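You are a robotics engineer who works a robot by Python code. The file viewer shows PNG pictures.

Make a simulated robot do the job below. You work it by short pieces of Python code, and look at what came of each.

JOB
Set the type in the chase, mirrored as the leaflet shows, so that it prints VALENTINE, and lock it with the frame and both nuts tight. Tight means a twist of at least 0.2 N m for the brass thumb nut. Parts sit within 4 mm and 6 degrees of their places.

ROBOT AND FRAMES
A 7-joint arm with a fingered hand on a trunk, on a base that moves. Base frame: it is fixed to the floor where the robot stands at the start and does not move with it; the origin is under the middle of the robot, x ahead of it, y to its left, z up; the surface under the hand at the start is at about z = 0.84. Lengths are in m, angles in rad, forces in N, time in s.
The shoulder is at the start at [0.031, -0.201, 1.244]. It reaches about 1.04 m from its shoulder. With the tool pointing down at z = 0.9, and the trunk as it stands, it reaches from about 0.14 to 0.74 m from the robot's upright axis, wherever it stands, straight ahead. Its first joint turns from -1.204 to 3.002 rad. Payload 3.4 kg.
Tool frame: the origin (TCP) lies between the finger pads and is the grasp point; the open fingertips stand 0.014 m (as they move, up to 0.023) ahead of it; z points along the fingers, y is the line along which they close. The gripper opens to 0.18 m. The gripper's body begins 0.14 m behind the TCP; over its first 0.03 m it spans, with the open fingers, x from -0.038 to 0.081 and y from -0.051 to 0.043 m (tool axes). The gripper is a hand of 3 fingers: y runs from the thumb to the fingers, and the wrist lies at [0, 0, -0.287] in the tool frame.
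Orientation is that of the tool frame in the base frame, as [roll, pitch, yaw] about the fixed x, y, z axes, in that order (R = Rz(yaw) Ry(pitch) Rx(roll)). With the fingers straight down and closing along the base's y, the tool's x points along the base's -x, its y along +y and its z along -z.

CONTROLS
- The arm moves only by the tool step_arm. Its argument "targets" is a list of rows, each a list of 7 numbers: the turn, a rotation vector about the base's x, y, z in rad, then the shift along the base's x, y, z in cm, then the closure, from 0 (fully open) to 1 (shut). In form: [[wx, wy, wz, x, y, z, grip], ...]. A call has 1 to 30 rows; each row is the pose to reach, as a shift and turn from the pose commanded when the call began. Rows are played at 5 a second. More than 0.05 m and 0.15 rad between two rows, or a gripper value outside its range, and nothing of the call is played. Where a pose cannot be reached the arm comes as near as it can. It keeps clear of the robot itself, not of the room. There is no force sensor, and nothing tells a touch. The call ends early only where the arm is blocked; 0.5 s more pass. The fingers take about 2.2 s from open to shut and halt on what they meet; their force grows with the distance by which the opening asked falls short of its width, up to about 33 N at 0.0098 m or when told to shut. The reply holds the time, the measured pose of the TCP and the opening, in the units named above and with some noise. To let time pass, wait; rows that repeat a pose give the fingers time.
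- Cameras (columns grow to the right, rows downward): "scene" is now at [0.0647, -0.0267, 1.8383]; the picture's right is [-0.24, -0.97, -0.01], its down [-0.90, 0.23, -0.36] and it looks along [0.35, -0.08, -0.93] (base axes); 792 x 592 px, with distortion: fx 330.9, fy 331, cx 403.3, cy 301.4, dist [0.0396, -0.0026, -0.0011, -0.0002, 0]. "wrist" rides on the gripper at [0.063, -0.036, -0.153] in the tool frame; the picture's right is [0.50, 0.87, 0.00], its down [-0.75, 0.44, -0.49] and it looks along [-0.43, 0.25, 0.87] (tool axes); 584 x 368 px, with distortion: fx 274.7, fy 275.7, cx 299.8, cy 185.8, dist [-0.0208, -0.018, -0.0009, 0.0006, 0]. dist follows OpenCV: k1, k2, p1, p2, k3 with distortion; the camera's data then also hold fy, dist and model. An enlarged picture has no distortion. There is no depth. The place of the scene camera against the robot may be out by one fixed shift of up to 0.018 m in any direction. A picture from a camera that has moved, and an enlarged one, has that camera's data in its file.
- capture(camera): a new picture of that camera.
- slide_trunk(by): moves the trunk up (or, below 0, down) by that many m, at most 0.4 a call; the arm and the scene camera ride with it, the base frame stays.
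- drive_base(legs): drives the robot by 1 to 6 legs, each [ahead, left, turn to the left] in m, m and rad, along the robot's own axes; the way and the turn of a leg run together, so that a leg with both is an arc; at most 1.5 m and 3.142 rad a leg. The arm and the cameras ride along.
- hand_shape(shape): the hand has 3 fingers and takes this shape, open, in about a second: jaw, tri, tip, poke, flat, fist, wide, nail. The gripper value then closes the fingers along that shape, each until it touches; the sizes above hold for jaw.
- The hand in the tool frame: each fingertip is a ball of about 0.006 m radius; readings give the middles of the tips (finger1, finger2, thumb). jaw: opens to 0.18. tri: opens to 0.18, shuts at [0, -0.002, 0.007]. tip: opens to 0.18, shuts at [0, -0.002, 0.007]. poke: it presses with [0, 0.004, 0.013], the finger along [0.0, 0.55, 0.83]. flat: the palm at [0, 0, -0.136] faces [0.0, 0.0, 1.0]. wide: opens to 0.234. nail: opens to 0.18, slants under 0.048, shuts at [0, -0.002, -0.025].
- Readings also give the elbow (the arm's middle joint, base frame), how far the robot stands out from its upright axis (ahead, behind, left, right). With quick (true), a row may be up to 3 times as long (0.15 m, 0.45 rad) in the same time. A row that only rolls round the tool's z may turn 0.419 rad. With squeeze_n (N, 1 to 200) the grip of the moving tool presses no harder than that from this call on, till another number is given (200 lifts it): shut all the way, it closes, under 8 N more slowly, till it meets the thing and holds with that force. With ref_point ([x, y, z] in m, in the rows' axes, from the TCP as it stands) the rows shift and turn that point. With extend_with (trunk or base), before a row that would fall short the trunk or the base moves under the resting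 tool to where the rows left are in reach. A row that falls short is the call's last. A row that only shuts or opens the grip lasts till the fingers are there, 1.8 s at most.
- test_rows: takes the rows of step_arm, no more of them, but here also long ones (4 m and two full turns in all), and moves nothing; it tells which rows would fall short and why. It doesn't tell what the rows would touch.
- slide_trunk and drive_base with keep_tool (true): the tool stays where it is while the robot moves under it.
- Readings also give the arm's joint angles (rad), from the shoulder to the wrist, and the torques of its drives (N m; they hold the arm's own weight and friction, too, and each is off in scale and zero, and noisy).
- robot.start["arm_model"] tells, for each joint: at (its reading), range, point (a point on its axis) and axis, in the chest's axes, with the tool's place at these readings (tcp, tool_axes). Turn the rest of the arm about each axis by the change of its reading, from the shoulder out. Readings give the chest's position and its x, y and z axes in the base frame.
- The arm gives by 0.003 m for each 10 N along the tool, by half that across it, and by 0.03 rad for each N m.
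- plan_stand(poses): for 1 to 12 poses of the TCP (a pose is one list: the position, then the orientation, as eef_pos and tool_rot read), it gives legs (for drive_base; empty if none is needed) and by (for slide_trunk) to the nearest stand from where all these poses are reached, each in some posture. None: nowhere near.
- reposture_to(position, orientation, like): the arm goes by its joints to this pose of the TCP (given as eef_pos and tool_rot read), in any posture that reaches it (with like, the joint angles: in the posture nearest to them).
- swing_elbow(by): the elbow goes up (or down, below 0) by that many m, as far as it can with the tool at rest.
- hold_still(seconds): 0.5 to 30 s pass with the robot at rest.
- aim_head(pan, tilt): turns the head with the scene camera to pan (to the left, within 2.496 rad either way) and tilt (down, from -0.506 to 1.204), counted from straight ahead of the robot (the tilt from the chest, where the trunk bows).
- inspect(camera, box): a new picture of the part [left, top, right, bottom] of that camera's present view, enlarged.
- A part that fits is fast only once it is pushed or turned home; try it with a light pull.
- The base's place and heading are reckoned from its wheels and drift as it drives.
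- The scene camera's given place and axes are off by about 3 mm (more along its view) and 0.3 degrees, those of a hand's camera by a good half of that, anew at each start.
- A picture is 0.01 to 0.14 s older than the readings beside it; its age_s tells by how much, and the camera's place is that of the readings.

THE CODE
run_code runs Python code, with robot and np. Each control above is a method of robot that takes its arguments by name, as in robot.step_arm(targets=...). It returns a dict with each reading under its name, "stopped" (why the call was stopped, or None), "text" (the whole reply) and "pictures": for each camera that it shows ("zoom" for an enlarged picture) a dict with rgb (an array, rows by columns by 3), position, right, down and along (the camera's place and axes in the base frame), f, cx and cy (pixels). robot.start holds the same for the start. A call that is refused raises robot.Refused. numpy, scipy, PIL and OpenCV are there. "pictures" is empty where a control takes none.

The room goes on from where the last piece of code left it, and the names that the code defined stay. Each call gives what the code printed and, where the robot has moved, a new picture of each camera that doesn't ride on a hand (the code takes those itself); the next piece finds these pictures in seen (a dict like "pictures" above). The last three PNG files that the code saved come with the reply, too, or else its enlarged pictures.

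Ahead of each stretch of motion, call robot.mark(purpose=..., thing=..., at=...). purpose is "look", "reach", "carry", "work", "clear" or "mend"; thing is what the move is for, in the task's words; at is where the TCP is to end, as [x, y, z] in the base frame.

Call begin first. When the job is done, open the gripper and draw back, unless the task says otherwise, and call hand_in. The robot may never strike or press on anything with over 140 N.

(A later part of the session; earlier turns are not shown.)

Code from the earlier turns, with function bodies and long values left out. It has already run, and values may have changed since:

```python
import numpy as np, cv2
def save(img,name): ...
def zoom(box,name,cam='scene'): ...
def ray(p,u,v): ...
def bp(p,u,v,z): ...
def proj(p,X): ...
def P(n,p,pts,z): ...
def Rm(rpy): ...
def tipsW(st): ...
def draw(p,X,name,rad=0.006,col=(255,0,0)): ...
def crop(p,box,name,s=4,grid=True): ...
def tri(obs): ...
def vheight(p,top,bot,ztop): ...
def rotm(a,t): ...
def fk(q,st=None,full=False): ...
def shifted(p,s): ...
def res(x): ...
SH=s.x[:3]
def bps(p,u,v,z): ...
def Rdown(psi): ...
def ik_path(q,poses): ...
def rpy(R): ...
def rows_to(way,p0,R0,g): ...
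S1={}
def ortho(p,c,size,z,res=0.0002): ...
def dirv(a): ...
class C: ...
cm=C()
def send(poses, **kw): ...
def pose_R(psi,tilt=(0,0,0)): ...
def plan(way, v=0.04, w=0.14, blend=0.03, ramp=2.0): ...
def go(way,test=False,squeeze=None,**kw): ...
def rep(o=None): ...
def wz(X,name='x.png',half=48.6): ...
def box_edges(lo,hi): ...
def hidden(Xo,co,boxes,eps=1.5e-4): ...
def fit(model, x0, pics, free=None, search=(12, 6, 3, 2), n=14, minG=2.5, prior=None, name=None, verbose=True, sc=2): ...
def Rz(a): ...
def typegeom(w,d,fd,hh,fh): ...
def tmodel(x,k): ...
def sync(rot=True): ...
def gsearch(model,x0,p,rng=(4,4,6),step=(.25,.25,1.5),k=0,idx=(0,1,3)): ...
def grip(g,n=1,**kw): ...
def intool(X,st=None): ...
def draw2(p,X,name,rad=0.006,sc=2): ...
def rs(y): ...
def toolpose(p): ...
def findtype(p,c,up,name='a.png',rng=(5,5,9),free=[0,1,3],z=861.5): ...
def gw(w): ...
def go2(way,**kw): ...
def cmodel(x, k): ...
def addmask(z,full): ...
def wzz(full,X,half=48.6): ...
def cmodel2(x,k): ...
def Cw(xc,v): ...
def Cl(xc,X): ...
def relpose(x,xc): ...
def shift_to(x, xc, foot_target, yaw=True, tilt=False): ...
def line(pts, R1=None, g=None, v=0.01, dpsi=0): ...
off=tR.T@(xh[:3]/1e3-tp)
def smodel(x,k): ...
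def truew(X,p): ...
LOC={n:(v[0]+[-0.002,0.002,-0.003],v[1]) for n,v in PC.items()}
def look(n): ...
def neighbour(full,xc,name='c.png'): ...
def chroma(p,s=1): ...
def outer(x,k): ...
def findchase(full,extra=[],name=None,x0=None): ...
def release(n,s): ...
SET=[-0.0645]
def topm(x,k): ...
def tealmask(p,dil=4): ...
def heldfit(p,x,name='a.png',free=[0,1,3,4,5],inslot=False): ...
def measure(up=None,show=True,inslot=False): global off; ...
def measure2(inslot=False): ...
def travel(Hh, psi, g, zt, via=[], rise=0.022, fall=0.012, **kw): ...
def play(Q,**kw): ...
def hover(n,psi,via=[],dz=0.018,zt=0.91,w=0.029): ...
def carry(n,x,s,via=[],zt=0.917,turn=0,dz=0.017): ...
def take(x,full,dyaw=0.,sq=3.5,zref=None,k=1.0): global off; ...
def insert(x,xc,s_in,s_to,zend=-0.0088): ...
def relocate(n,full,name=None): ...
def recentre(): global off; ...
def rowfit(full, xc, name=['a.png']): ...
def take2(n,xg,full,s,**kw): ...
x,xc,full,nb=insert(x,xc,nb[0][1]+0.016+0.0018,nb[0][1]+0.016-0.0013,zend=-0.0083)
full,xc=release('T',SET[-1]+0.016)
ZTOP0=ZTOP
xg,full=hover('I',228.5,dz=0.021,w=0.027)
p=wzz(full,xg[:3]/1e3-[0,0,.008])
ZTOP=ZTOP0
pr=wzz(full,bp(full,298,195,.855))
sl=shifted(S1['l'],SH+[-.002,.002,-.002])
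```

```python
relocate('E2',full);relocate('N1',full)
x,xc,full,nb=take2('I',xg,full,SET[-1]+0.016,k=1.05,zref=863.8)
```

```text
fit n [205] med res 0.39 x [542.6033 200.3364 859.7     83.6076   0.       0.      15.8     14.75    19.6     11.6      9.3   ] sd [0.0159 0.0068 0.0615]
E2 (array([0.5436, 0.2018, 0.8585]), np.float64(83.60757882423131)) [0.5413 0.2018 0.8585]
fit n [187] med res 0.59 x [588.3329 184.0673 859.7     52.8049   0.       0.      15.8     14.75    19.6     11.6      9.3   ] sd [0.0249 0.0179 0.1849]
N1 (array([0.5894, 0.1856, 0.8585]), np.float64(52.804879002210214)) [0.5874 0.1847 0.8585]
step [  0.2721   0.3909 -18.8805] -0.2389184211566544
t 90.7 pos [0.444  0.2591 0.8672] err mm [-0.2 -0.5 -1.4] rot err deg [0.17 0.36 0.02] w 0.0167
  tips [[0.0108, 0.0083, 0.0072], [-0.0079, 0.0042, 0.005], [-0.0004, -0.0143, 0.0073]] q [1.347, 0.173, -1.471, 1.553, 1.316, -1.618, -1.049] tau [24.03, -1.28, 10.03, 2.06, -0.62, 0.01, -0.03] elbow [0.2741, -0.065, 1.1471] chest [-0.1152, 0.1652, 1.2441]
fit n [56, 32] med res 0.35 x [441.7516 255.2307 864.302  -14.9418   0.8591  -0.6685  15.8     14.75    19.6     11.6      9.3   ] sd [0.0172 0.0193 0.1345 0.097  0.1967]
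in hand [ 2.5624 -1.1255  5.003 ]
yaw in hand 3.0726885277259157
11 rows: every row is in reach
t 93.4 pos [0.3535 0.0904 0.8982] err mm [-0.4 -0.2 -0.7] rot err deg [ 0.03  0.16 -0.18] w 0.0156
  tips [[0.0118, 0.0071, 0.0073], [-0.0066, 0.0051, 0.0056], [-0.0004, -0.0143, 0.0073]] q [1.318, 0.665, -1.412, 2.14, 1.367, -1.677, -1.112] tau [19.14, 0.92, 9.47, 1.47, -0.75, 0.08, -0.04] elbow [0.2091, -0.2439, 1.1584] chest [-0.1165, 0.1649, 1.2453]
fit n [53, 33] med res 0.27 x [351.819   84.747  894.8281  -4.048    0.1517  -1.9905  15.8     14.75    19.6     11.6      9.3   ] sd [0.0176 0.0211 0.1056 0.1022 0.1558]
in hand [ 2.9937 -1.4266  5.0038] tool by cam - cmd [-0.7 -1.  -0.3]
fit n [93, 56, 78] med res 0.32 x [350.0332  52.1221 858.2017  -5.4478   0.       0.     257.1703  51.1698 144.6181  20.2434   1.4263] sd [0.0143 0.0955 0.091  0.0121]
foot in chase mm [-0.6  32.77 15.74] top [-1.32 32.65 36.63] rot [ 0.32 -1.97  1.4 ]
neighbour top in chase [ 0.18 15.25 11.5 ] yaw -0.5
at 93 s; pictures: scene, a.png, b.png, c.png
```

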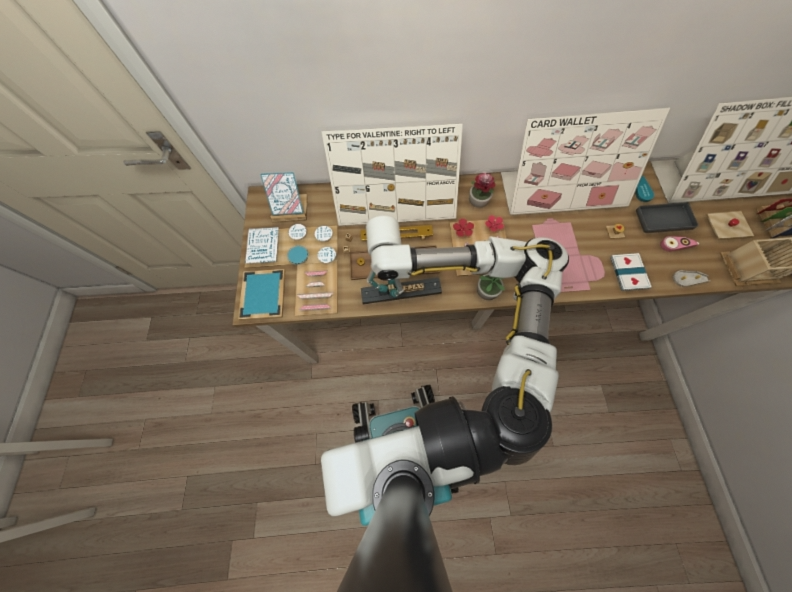

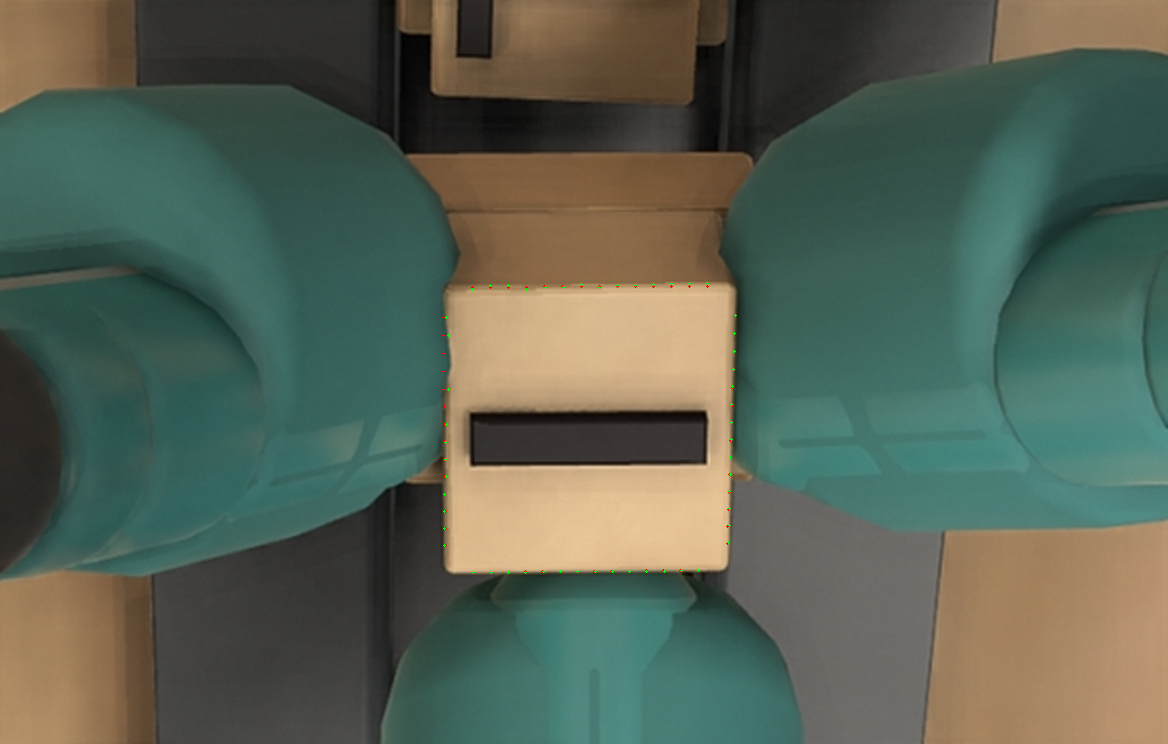

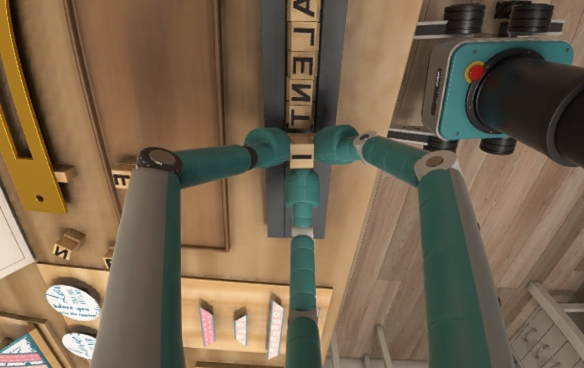

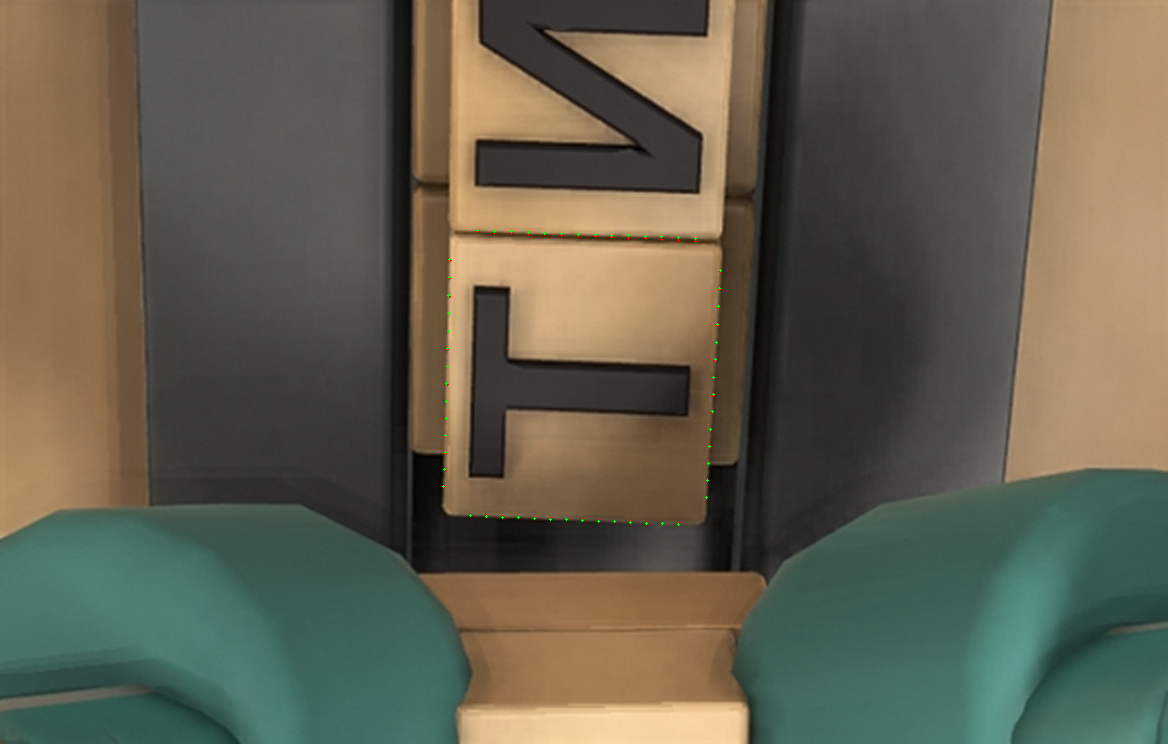

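```python
x,xc,full,nb=insert(x,xc,nb[0][1]+0.016+0.0018,nb[0][1]+0.016-0.0013,zend=-0.0088)
```

```text
t 94.9 pos [0.3544 0.0883 0.8746] err mm [-0.8  0.5  0.2] rot err deg [ 0.15  0.21 -0.06] w 0.0155
  tips [[0.0118, 0.0071, 0.0073], [-0.0066, 0.0051, 0.0056], [-0.0004, -0.0143, 0.0073]] q [1.283, 0.661, -1.428, 2.1, 1.349, -1.653, -1.122] tau [19.2, 2.35, 9.41, 2.19, -0.66, -0.31, -0.06] elbow [0.208, -0.2449, 1.1458] chest [-0.1164, 0.1651, 1.2453]
fit n [53] med res 0.40 x [353.8653  83.5032 870.3042  -5.2116   0.       0.      15.8     14.75    19.6     11.6      9.3   ] sd [0.0164 0.0241 0.1978]
in hand [ 2.8376 -1.2867  5.0054] tool by cam - cmd [ 0.3  0.3 -0.3]
fit n [72, 73, 76] med res 0.32 x [351.2311  52.4828 857.254   -5.499    0.       0.     257.1703  51.1698 144.6181  20.2434   1.4263] sd [0.0129 0.0807 0.0684 0.0113]
foot in chase mm [-0.35 31.13 -7.85] top [-0.35 31.13 13.05] rot [0.   0.   0.29]
neighbour top in chase [-0.   14.72 11.5 ] yaw 0.7
at 95 s; pictures: scene, a.png, b.png, c.png
```

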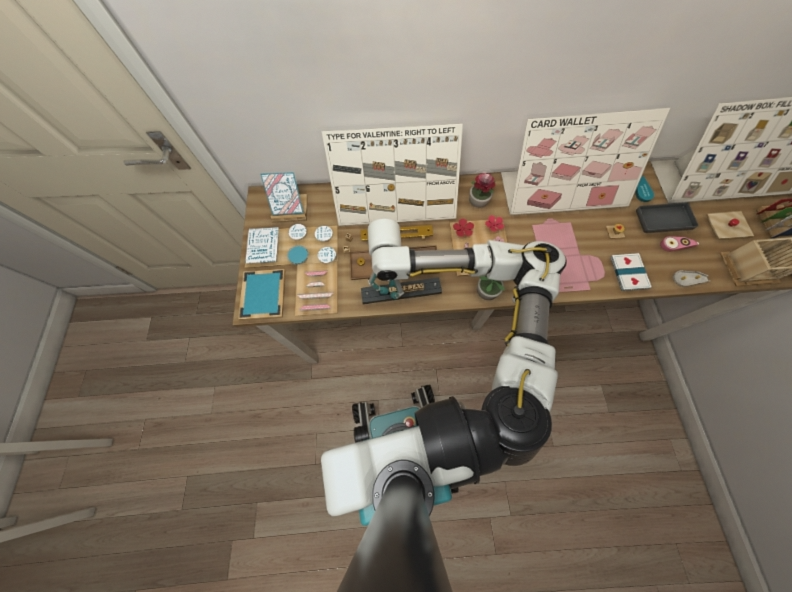

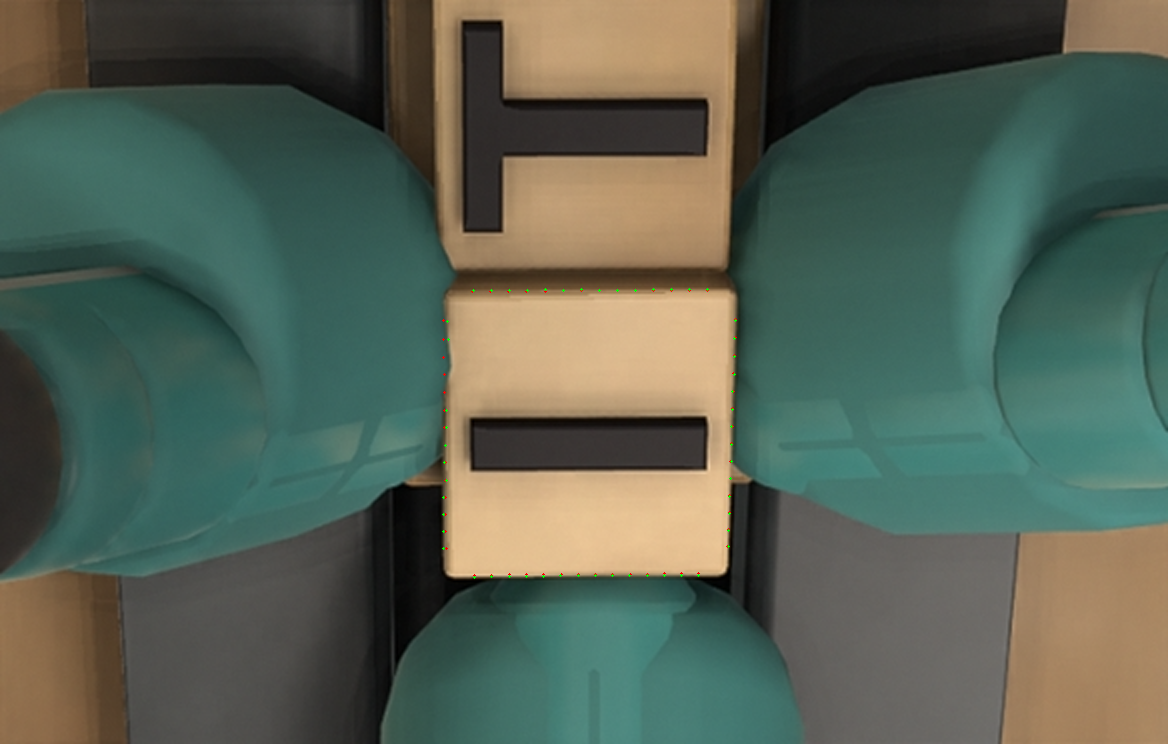

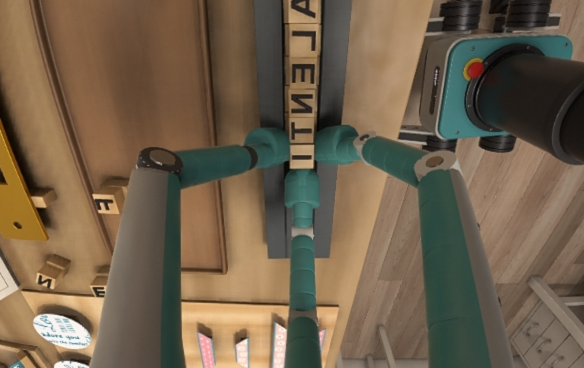

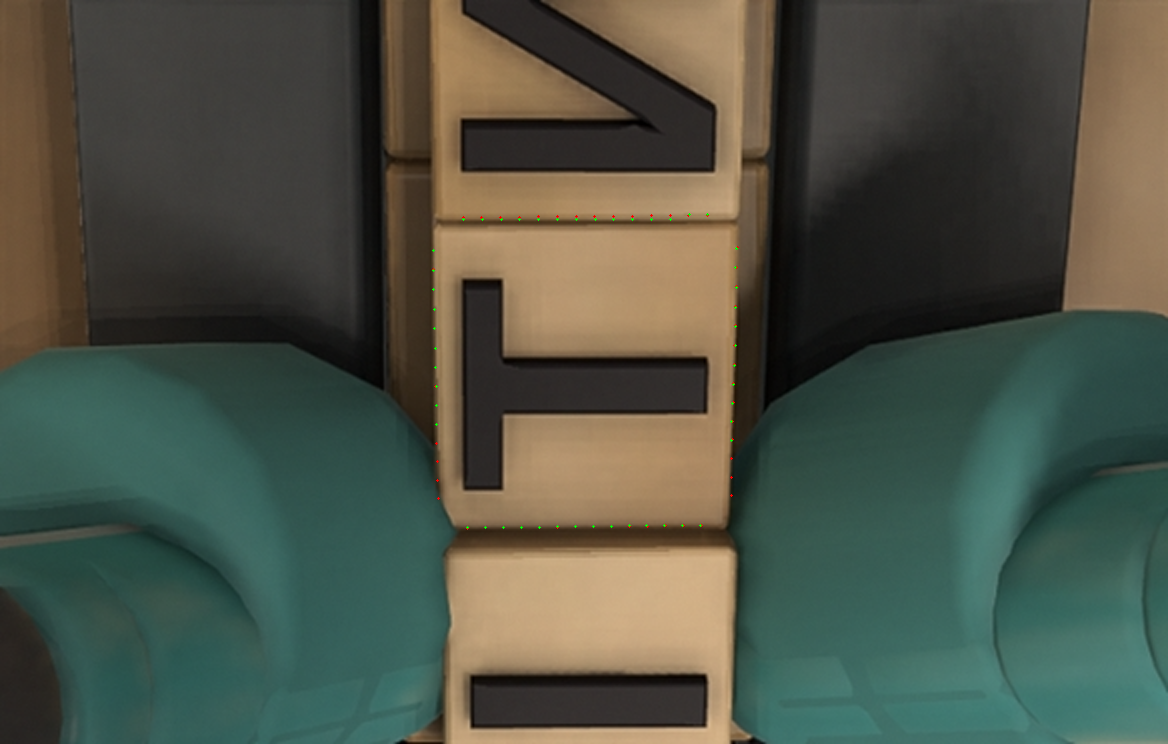

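```python
SET[-1]=0.015
full,xc=release('I',SET[-1]+0.0159);print(cm.st['fingertips'])
LOC['N1']=(np.array([0.5888,0.1852,0.8585]),-128.)
xg,full=hover('N1',112.,dz=0.021,w=0.027)
```

```text
fit n [73, 83, 65] med res 0.34 x [350.0954  52.9236 857.1804  -5.4214   0.       0.     257.1703  51.1698 144.6181  20.2434   1.4263] sd [0.0129 0.088  0.0736 0.0118]
neighbour top in chase [ 0.01 31.32 11.5 ] yaw 1.1
height by size -1.2
[[0.0183, 0.0107, 0.0071], [-0.0172, 0.0101, 0.0066], [-0.0001, -0.0202, 0.0072]]
21 rows: every row is in reach
t 101.6 pos [0.5911 0.1822 0.8851] err mm [-1.5 -0.   0.6] rot err deg [ 0.14 -0.35  0.01] w 0.0277
  tips [[0.0173, 0.0104, 0.0074], [-0.0172, 0.0101, 0.0066], [-0.0001, -0.0202, 0.0072]] q [1.375, 0.045, -1.312, 0.929, 1.23, -1.618, 0.461] tau [26.89, -0.82, 7.36, 2.95, -0.68, -0.07, 0.0] elbow [0.2771, -0.0182, 1.1656] chest [-0.1154, 0.166, 1.2473]
fit n [159] med res 0.50 x [ 590.1884  182.846   859.7    -128.7976    0.        0.       15.8      14.75     19.6      11.6       9.3   ] sd [0.0158 0.0149 0.1144]
fit n [167] med res 0.37 x [ 589.6621  183.3756  861.5007 -128.23      0.        0.       15.8      14.75     19.6      11.6       9.3   ] sd [0.0547 0.0449 0.1791 0.1059]
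type in tool [-0.069  -0.5577 24.7531] yaw -128.22999497062844 tool-cmd [-1.7 -0.3  0.6]
at 102 s; pictures: scene, c.png, a.png, b.png
```

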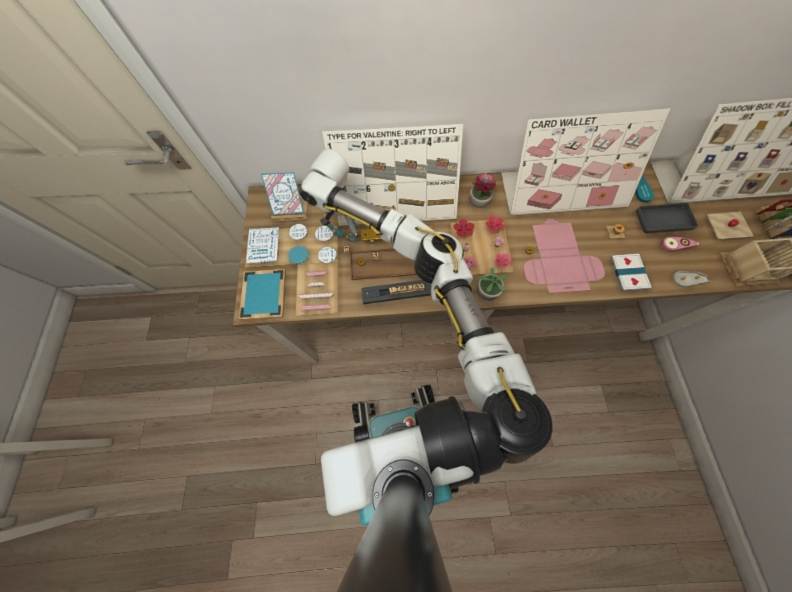

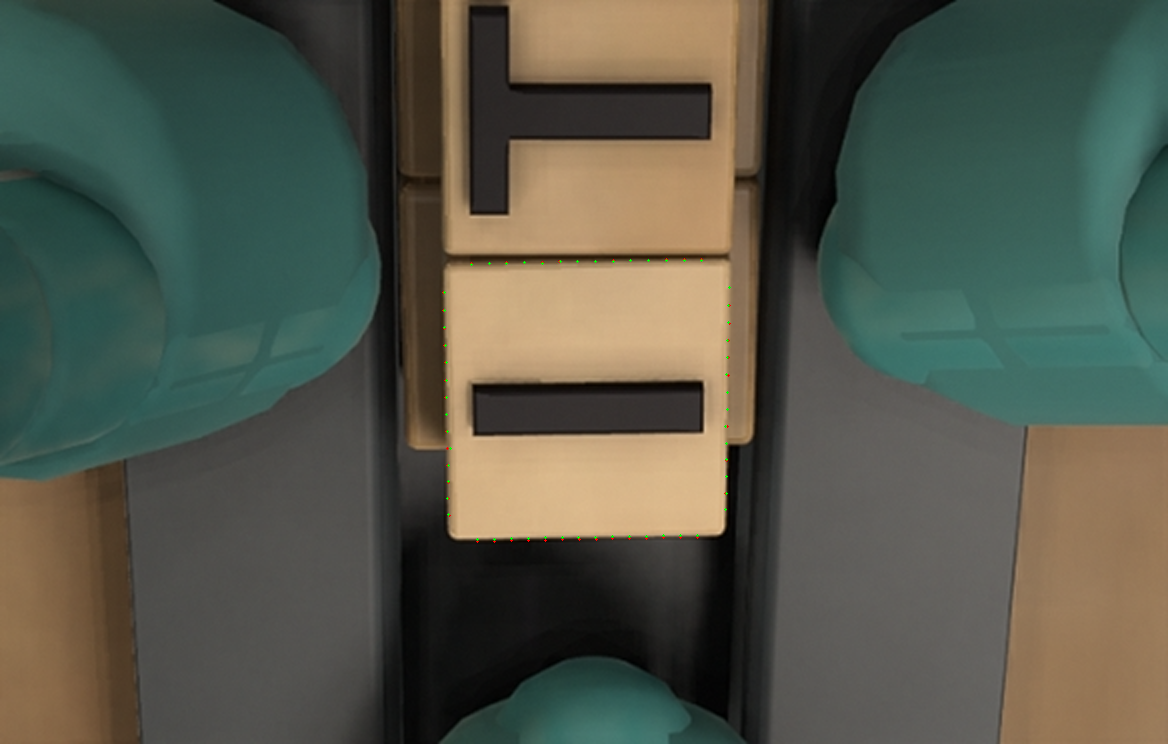

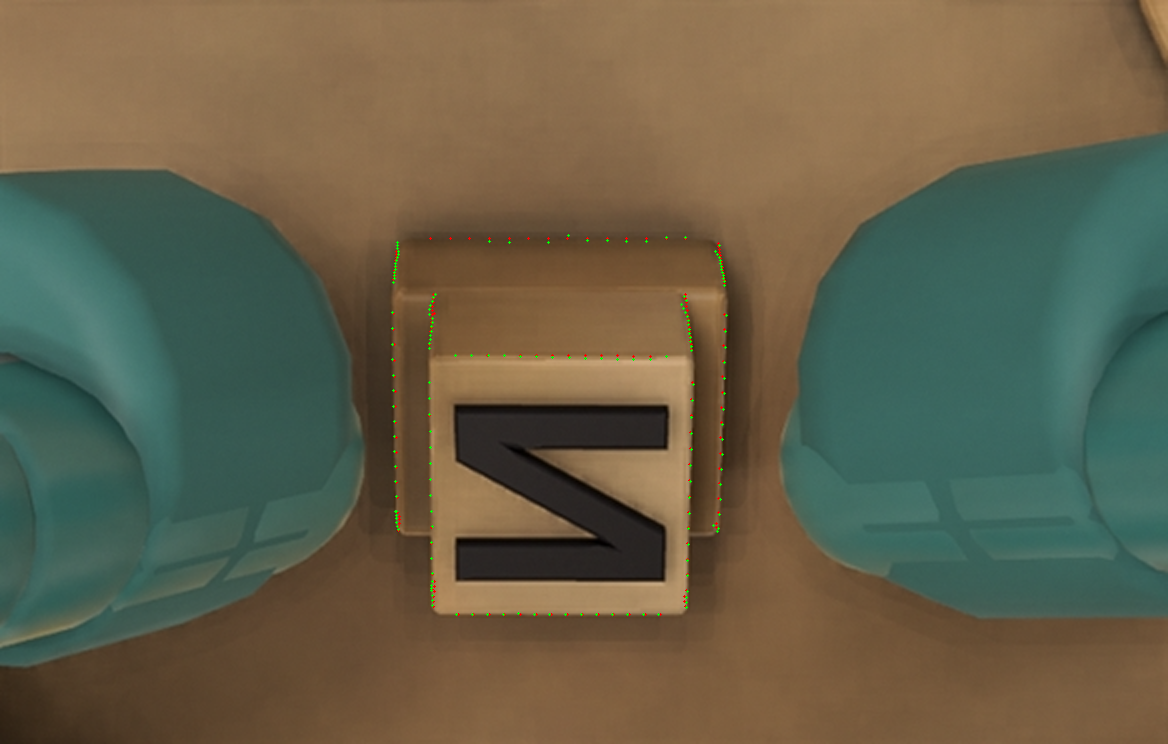

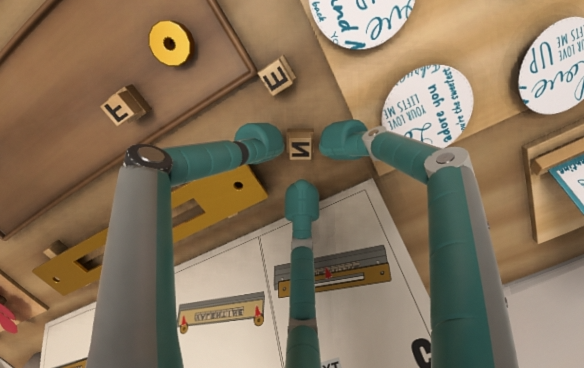

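```python
FR1={'full':full}
for n,b in dict(a=[175,160,272,221],b=[30,225,127,296],c=[165,190,230,250],nut=[122,12,219,73]).items(): FR1[n]=addmask(zoom(b,'x.png','wrist'),full)
relocate('E2',full)
x,xc,full,nb=take2('N',xg,full,SET[-1]+0.016,k=1.05)
save(FR1['a']['rgb'],'b.png')
```

```text
fit n [202] med res 0.51 x [544.5337 199.3113 859.7     83.3184   0.       0.      15.8     14.75    19.6     11.6      9.3   ] sd [0.011  0.0121 0.0866]
E2 (array([0.5454, 0.1977, 0.8585]), np.float64(83.31844017001646)) [0.5436 0.2018 0.8585]
step [  3.8951  -3.5499 -20.6396] -0.22705807778788767
t 103.8 pos [0.596  0.1784 0.8651] err mm [-0.5 -0.3  1.2] rot err deg [ 0.18 -0.15 -0.16] w 0.016
  tips [[0.0106, 0.0072, 0.0073], [-0.007, 0.0037, 0.0056], [0.0001, -0.0142, 0.0073]] q [1.356, 0.024, -1.319, 0.866, 1.218, -1.585, 0.433] tau [27.59, -1.0, 6.69, 2.77, -0.62, 0.0, -0.04] elbow [0.2726, -0.009, 1.1603] chest [-0.1153, 0.166, 1.2473]
fit n [56, 48] med res 0.42 x [ 593.2414  182.7807  859.2905 -131.6709   -0.1588   -0.2029   15.8      14.75     19.6      11.6       9.3   ] sd [0.0184 0.0182 0.1145 0.1445 0.1305]
in hand [ 3.573  -1.3726  5.0034]
yaw in hand 3.14616317570119
21 rows: every row is in reach
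t 109.1 pos [0.3566 0.1083 0.8981] err mm [ 1.1  1.  -0.8] rot err deg [ 0.43  0.24 -0.29] w 0.0159
  tips [[0.0122, 0.0071, 0.0065], [-0.007, 0.0037, 0.0056], [0.0001, -0.0142, 0.0073]] q [1.323, 0.628, -1.415, 2.121, 1.37, -1.674, -1.094] tau [19.38, 0.56, 9.44, 1.53, -0.75, 0.07, -0.07] elbow [0.2195, -0.2326, 1.1556] chest [-0.1169, 0.1656, 1.243]
fit n [53, 21] med res 0.29 x [352.921  102.1218 894.2964  -2.9578   0.0115   0.2921  15.8     14.75    19.6     11.6      9.3   ] sd [0.0191 0.0185 0.1728 0.0816 0.2997]
in hand [ 3.7726 -1.7511  5.0064] tool by cam - cmd [-1.1  0.5 -0.8]
fit n [86, 74, 103] med res 0.28 x [349.9246  52.8057 858.1782  -5.477    0.       0.     257.1703  51.1698 144.6181  20.2434   1.4263] sd [0.0106 0.0545 0.0669 0.0106]
foot in chase mm [-1.83 49.37 15.22] top [-1.72 49.38 36.12] rot [-0.01  0.29  2.52]
neighbour top in chase [-0.03 31.6  11.5 ] yaw 0.9
at 109 s; pictures: scene, a.png, c.png, b.png
```

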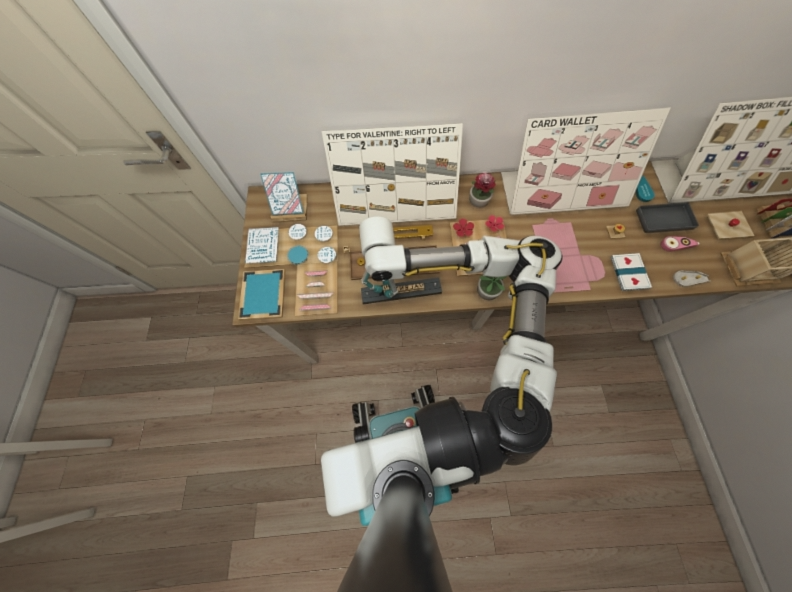

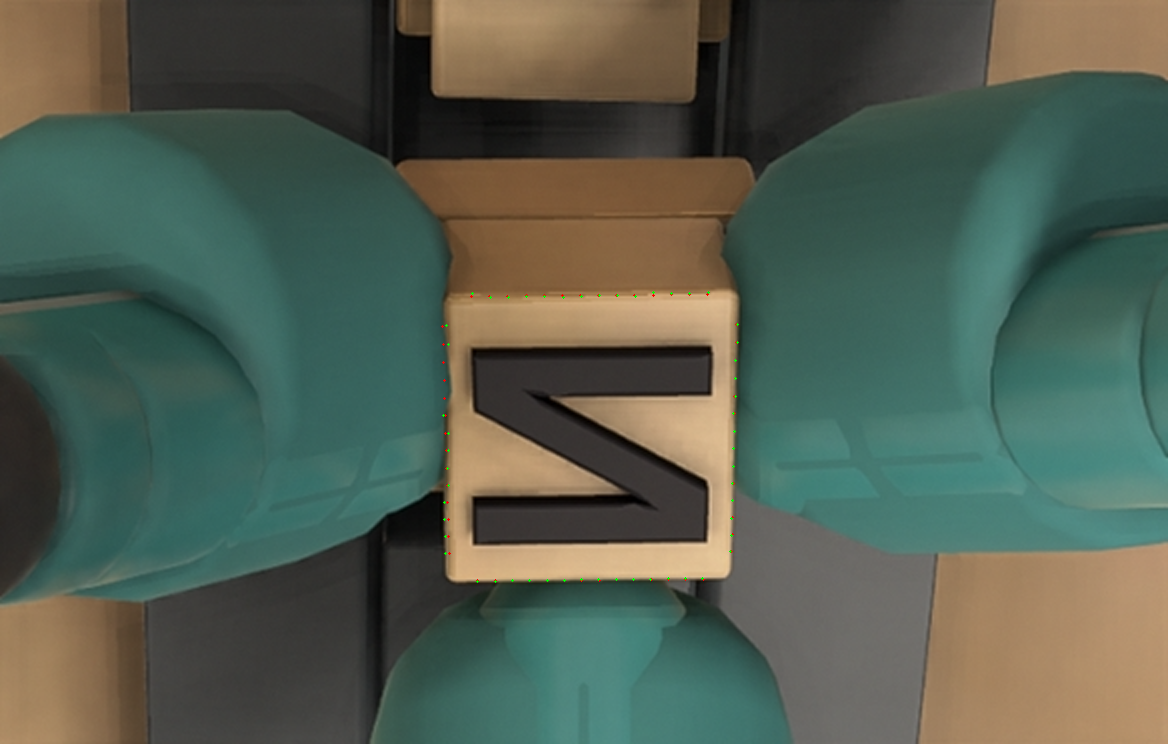

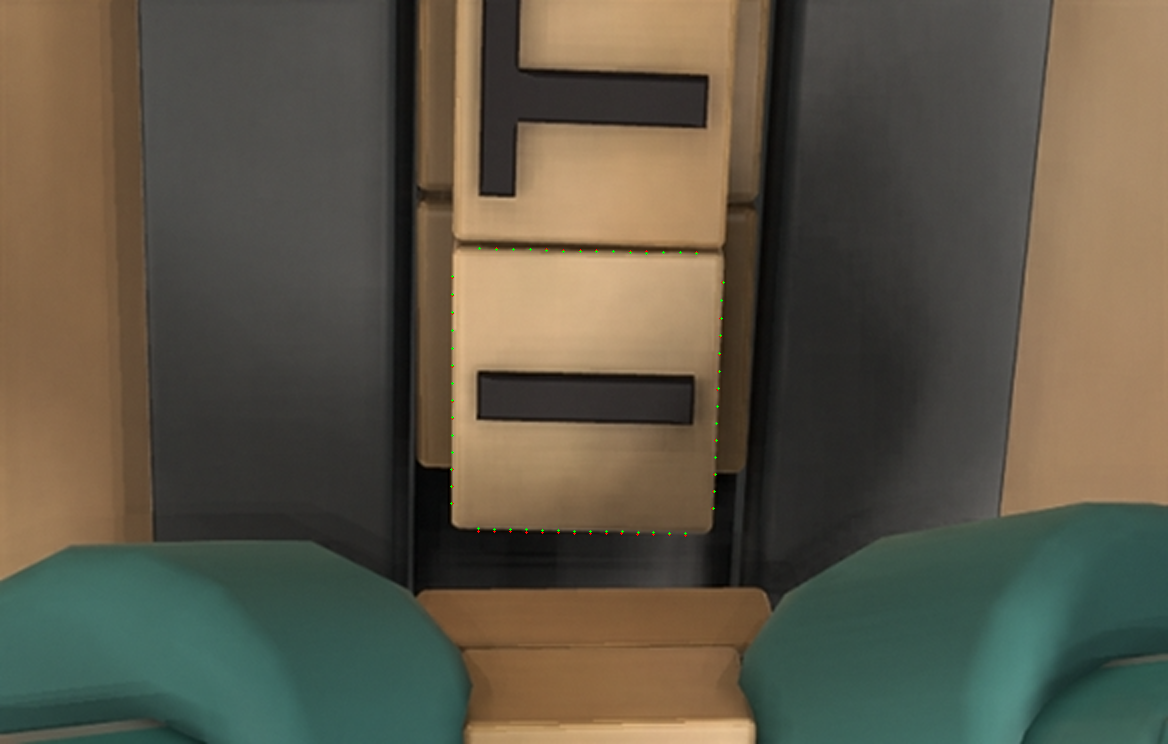

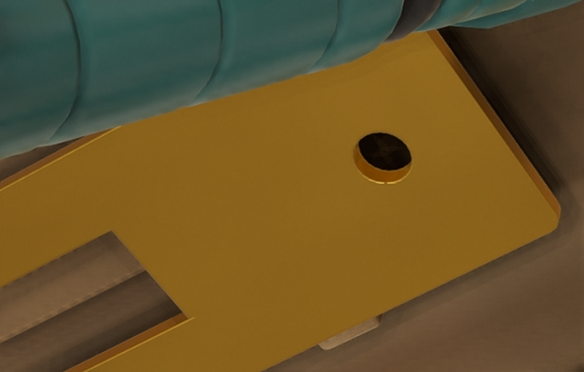

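```python
x[5]=-1.8;relpose(x,xc)
x,xc,full,nb=insert(x,xc,nb[0][1]+0.016+0.0018,nb[0][1]+0.016-0.0022,zend=-0.0098)
```

```text
foot in chase mm [-1.07 49.44 15.23] top [-1.72 49.38 36.12] rot [ 0.14 -1.79  2.52]
t 110.7 pos [0.3576 0.1034 0.8731] err mm [ 0.5  0.3 -0.8] rot err deg [ 0.35  0.01 -0.19] w 0.0157
  tips [[0.0105, 0.0063, 0.0071], [-0.007, 0.0037, 0.0056], [0.0001, -0.0142, 0.0073]] q [1.288, 0.628, -1.433, 2.087, 1.342, -1.651, -1.084] tau [19.02, 3.09, 8.88, 1.84, -0.67, -0.75, -0.07] elbow [0.2145, -0.2359, 1.1443] chest [-0.1169, 0.166, 1.243]
fit n [56] med res 0.30 x [354.6239  99.7365 869.844   -5.1776   0.       0.      15.8     14.75    19.6     11.6      9.3   ] sd [0.0149 0.019  0.204 ]
in hand [ 2.8841 -1.0002  5.0163] tool by cam - cmd [-0.6  1.1 -0.2]
fit n [78, 30, 67] med res 0.15 x [350.7384  52.497  857.7629  -5.4773   0.       0.     257.1703  51.1698 144.6181  20.2434   1.4263] sd [0.0109 0.0651 0.0562 0.0097]
foot in chase mm [-0.64 47.39 -8.82] top [-0.64 47.39 12.08] rot [0.  0.  0.3]
neighbour top in chase [-0.08 30.72 11.5 ] yaw 0.7
at 111 s; pictures: scene, a.png, b.png, c.png
```

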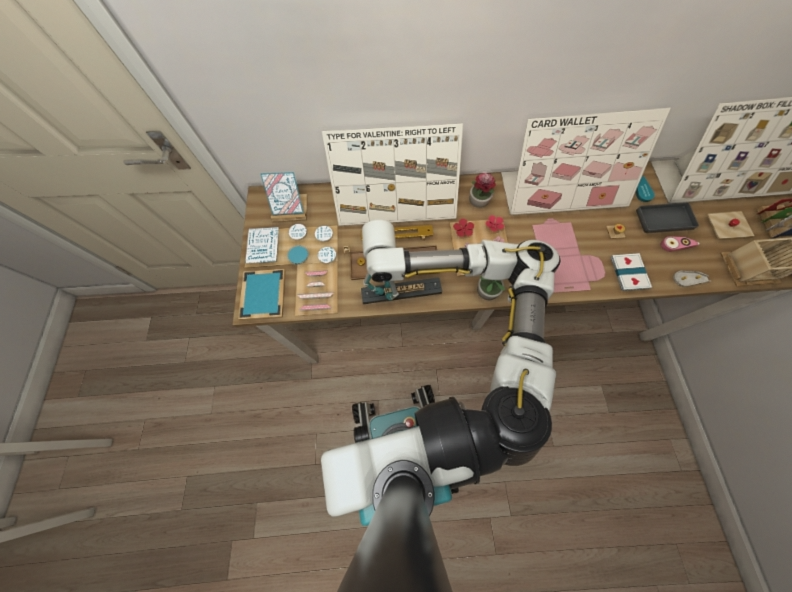

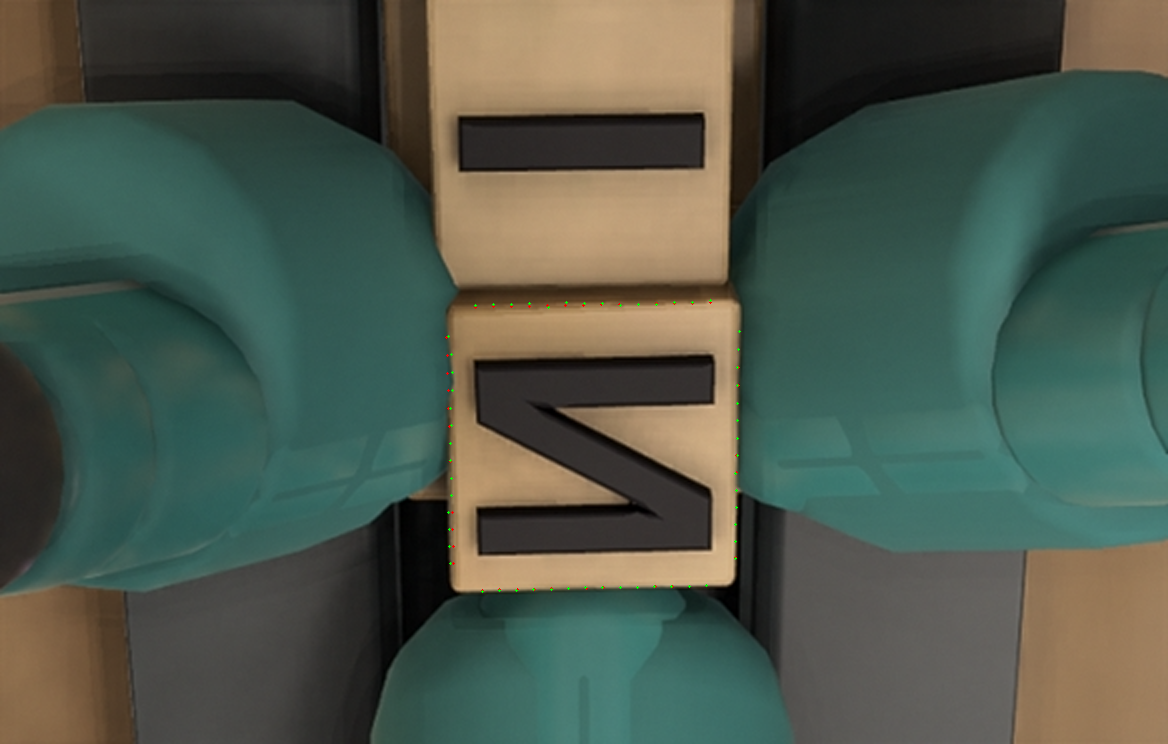

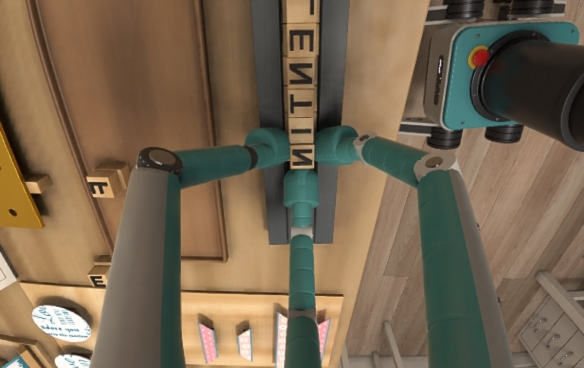

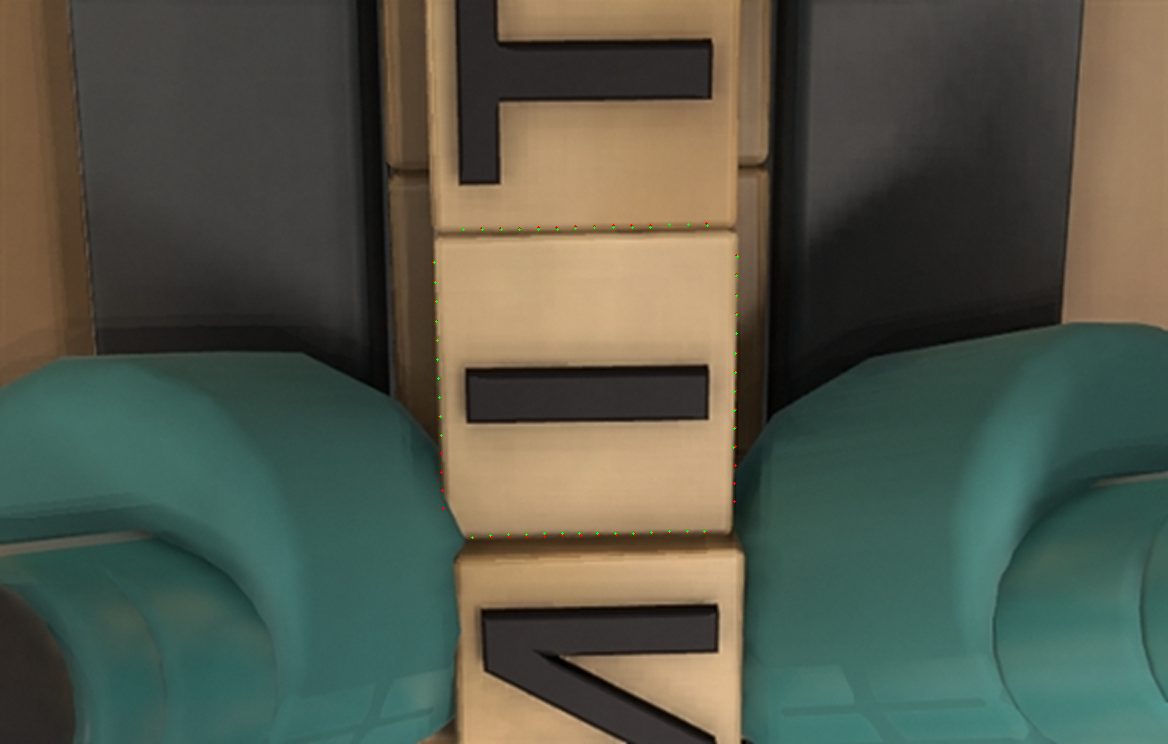

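```python
SET[-1]=0.0309
full,xc=release('N',SET[-1]+0.0159);print(cm.st['fingertips'])
LOC['E2']=(np.array([0.5442,0.2002,0.8585]),83.5)
xg,full=hover('E2',323.5,dz=0.021,w=0.026)
```

```text
fit n [80, 65, 59] med res 0.37 x [349.8114  52.1223 856.99    -5.44     0.       0.     257.1703  51.1698 144.6181  20.2434   1.4263] sd [0.0118 0.079  0.0751 0.0124]
neighbour top in chase [ 0.04 46.87 11.5 ] yaw 0.1
height by size +0.8
[[0.018, 0.0115, 0.0074], [-0.0172, 0.0086, 0.0068], [0.0002, -0.0202, 0.0068]]
17 rows: every row is in reach
t 115.9 pos [0.5412 0.1998 0.8847] err mm [ 1.8 -0.9  0.2] rot err deg [-0.07  0.34 -0.11] w 0.0262
  tips [[0.0161, 0.0098, 0.0069], [-0.0172, 0.0086, 0.0068], [0.0006, -0.019, 0.0074]] q [1.47, 0.162, -1.543, 1.234, 1.44, -1.534, -3.002] tau [25.96, 0.06, 8.88, 1.05, -0.75, 0.1, 0.0] elbow [0.2805, -0.063, 1.1905] chest [-0.116, 0.1661, 1.2445]
fit n [171] med res 0.53 x [543.6318 197.6322 859.7     83.7605   0.       0.      15.8     14.75    19.6     11.6      9.3   ] sd [0.0179 0.0117 0.1096]
fit n [170] med res 0.29 x [543.9742 197.6147 860.5574  83.7281   0.       0.      15.8     14.75    19.6     11.6      9.3   ] sd [0.0541 0.0108 0.1407 0.0913]
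type in tool [ 2.1706 -0.5118 24.4618] yaw 83.72813548626029 tool-cmd [ 1.  -1.3 -0.7]
at 116 s; pictures: scene, c.png, a.png, b.png
```

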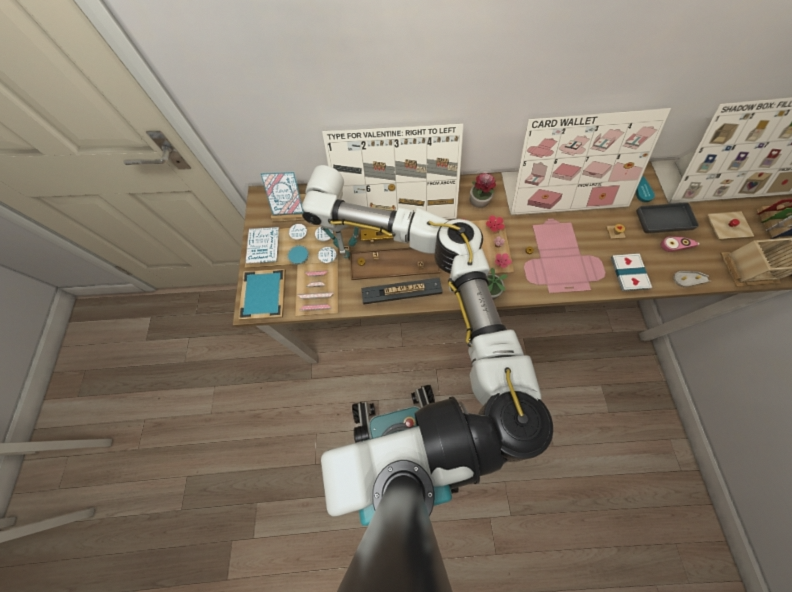

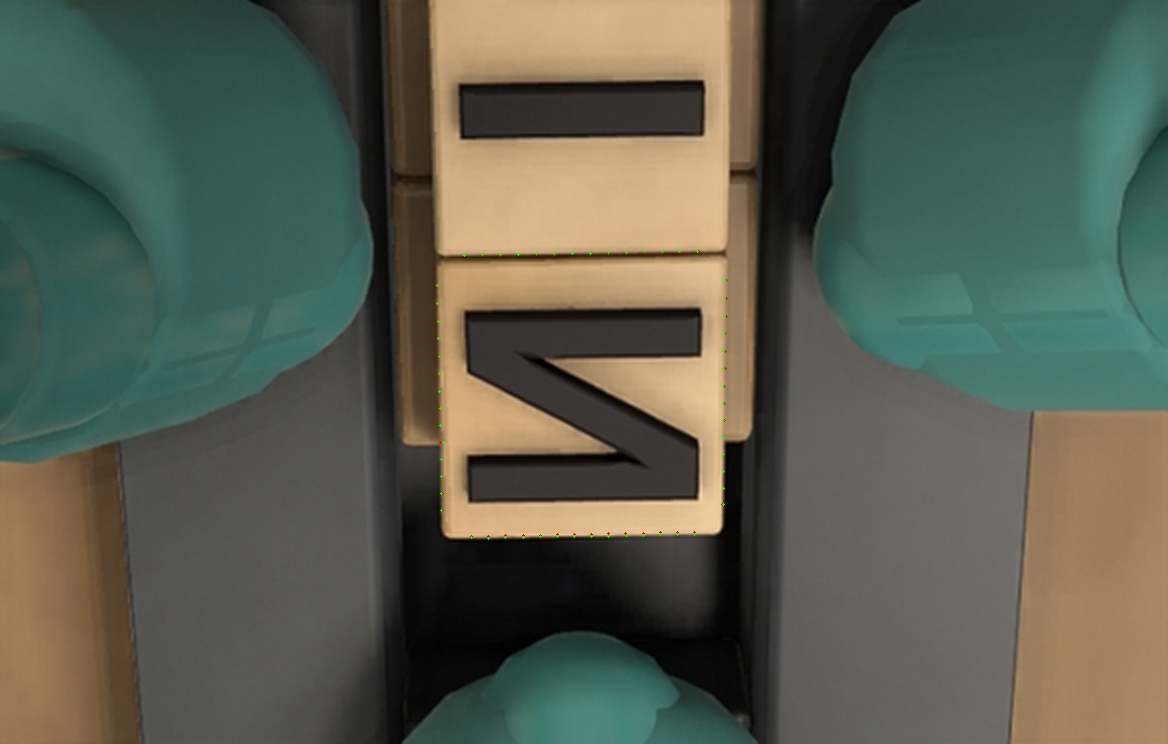

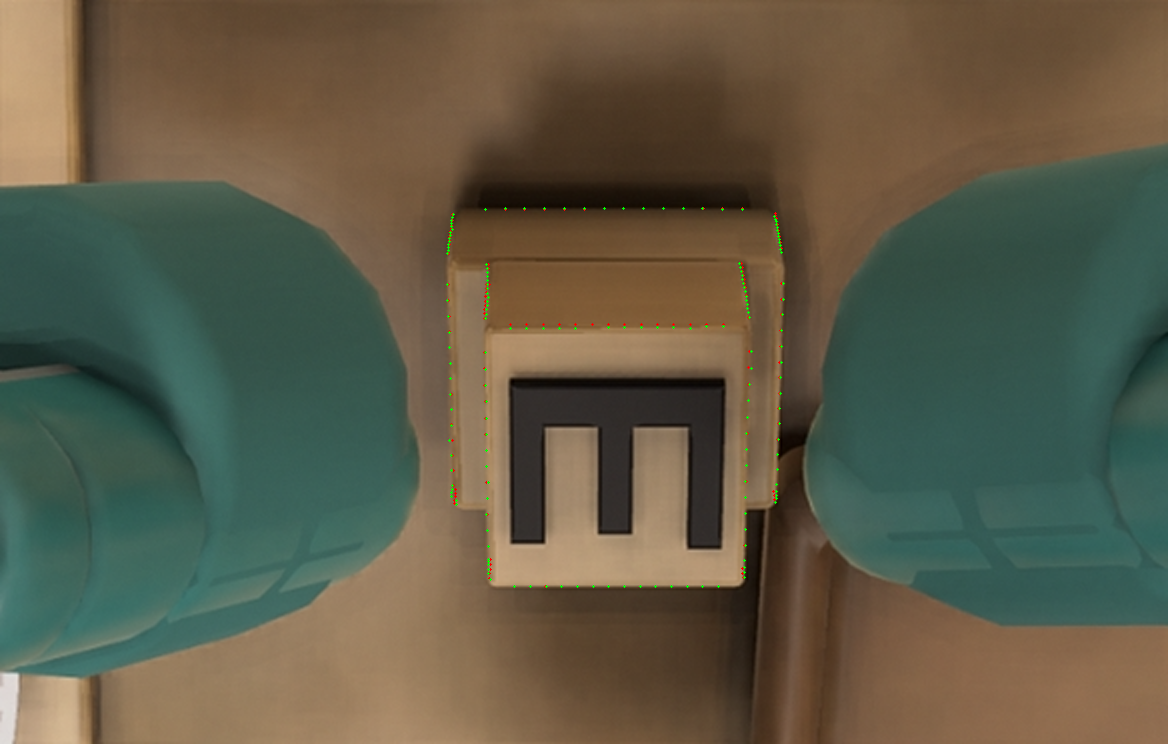

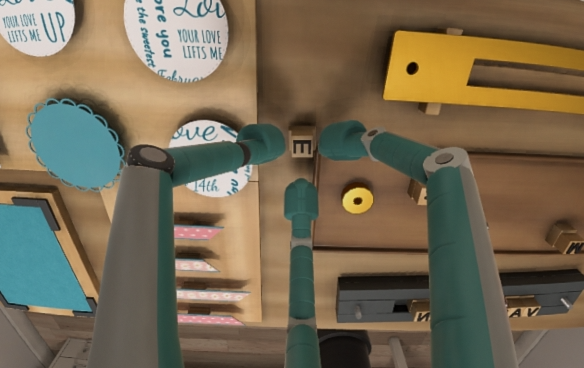

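```python
FR2={'full':full}
for n,b in dict(a=[378,25,475,110],b=[440,35,537,115],c=[490,40,584,120],nut=[310,170,407,231]).items(): FR2[n]=addmask(zoom(b,'x.png','wrist'),full)
xh,ok=take(xg,full,k=1.1,dyaw=-1.)
u=np.array([np.cos(np.pi/6),-.5,0]);ok=abs(xh[4])<5 and abs(xh[5])<5 and 0.0005<off@u<0.0055 and np.linalg.norm(off[:2])<.006 and 0.011<cm.st['width']<0.02
if ok:
    recentre();x,xc,full,nb=carry('E',xh,0.0635-0.0022)
```

```text
step [ -3.449   -0.2123 -19.8751] -0.7764469564796173
t 117.7 pos [0.536  0.1996 0.8632] err mm [ 0.  -0.9 -1.4] rot err deg [-0.06  0.26 -0.25] w 0.0173
  tips [[0.0108, 0.0076, 0.0068], [-0.0067, 0.0049, 0.0049], [0.0007, -0.0131, 0.0058]] q [1.44, 0.166, -1.552, 1.241, 1.417, -1.511, -2.978] tau [26.26, -0.74, 9.29, 0.96, -0.64, 0.04, -0.05] elbow [0.2774, -0.0606, 1.1789] chest [-0.1161, 0.166, 1.2445]
fit n [56, 44] med res 0.45 x [540.8768 196.8446 860.2756  79.6042   1.5427  -0.2556  15.8     14.75    19.6     11.6      9.3   ] sd [0.0147 0.0167 0.1389 0.1166 0.1156]
in hand [ 3.322  -0.9029  5.0032]
yaw in hand 2.808456368508814
16 rows: every row is in reach
t 121.3 pos [0.3567 0.1198 0.8997] err mm [-0.2 -0.9  0.8] rot err deg [ 0.35  0.02 -0.13] w 0.0169
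  tips [[0.0114, 0.007, 0.0075], [-0.0067, 0.0049, 0.0049], [0.0007, -0.0131, 0.0058]] q [1.4, 0.604, -1.499, 2.107, 1.398, -1.616, -1.068] tau [19.84, 1.14, 9.61, 1.15, -0.74, 0.08, -0.08] elbow [0.2273, -0.2241, 1.1795] chest [-0.1161, 0.1661, 1.2436]
fit n [55, 36] med res 0.28 x [355.1027 113.3623 895.3377  -4.4635  -0.548   -1.6701  15.8     14.75    19.6     11.6      9.3   ] sd [0.0156 0.0137 0.1149 0.0716 0.1189]
in hand [ 3.8493 -1.4075  5.0039] tool by cam - cmd [-0.  -1.8  0.2]
fit n [84, 75, 85] med res 0.25 x [351.6347  51.2716 858.6385  -5.4443   0.       0.     257.1703  51.1698 144.6181  20.2434   1.4263] sd [0.0109 0.0558 0.0664 0.0107]
foot in chase mm [-1.81 62.   15.81] top [-2.44 62.14 36.7 ] rot [-0.4  -1.71  0.98]
neighbour top in chase [-0.   47.32 11.5 ] yaw -0.1
at 121 s; pictures: scene, a.png, b.png, c.png
```

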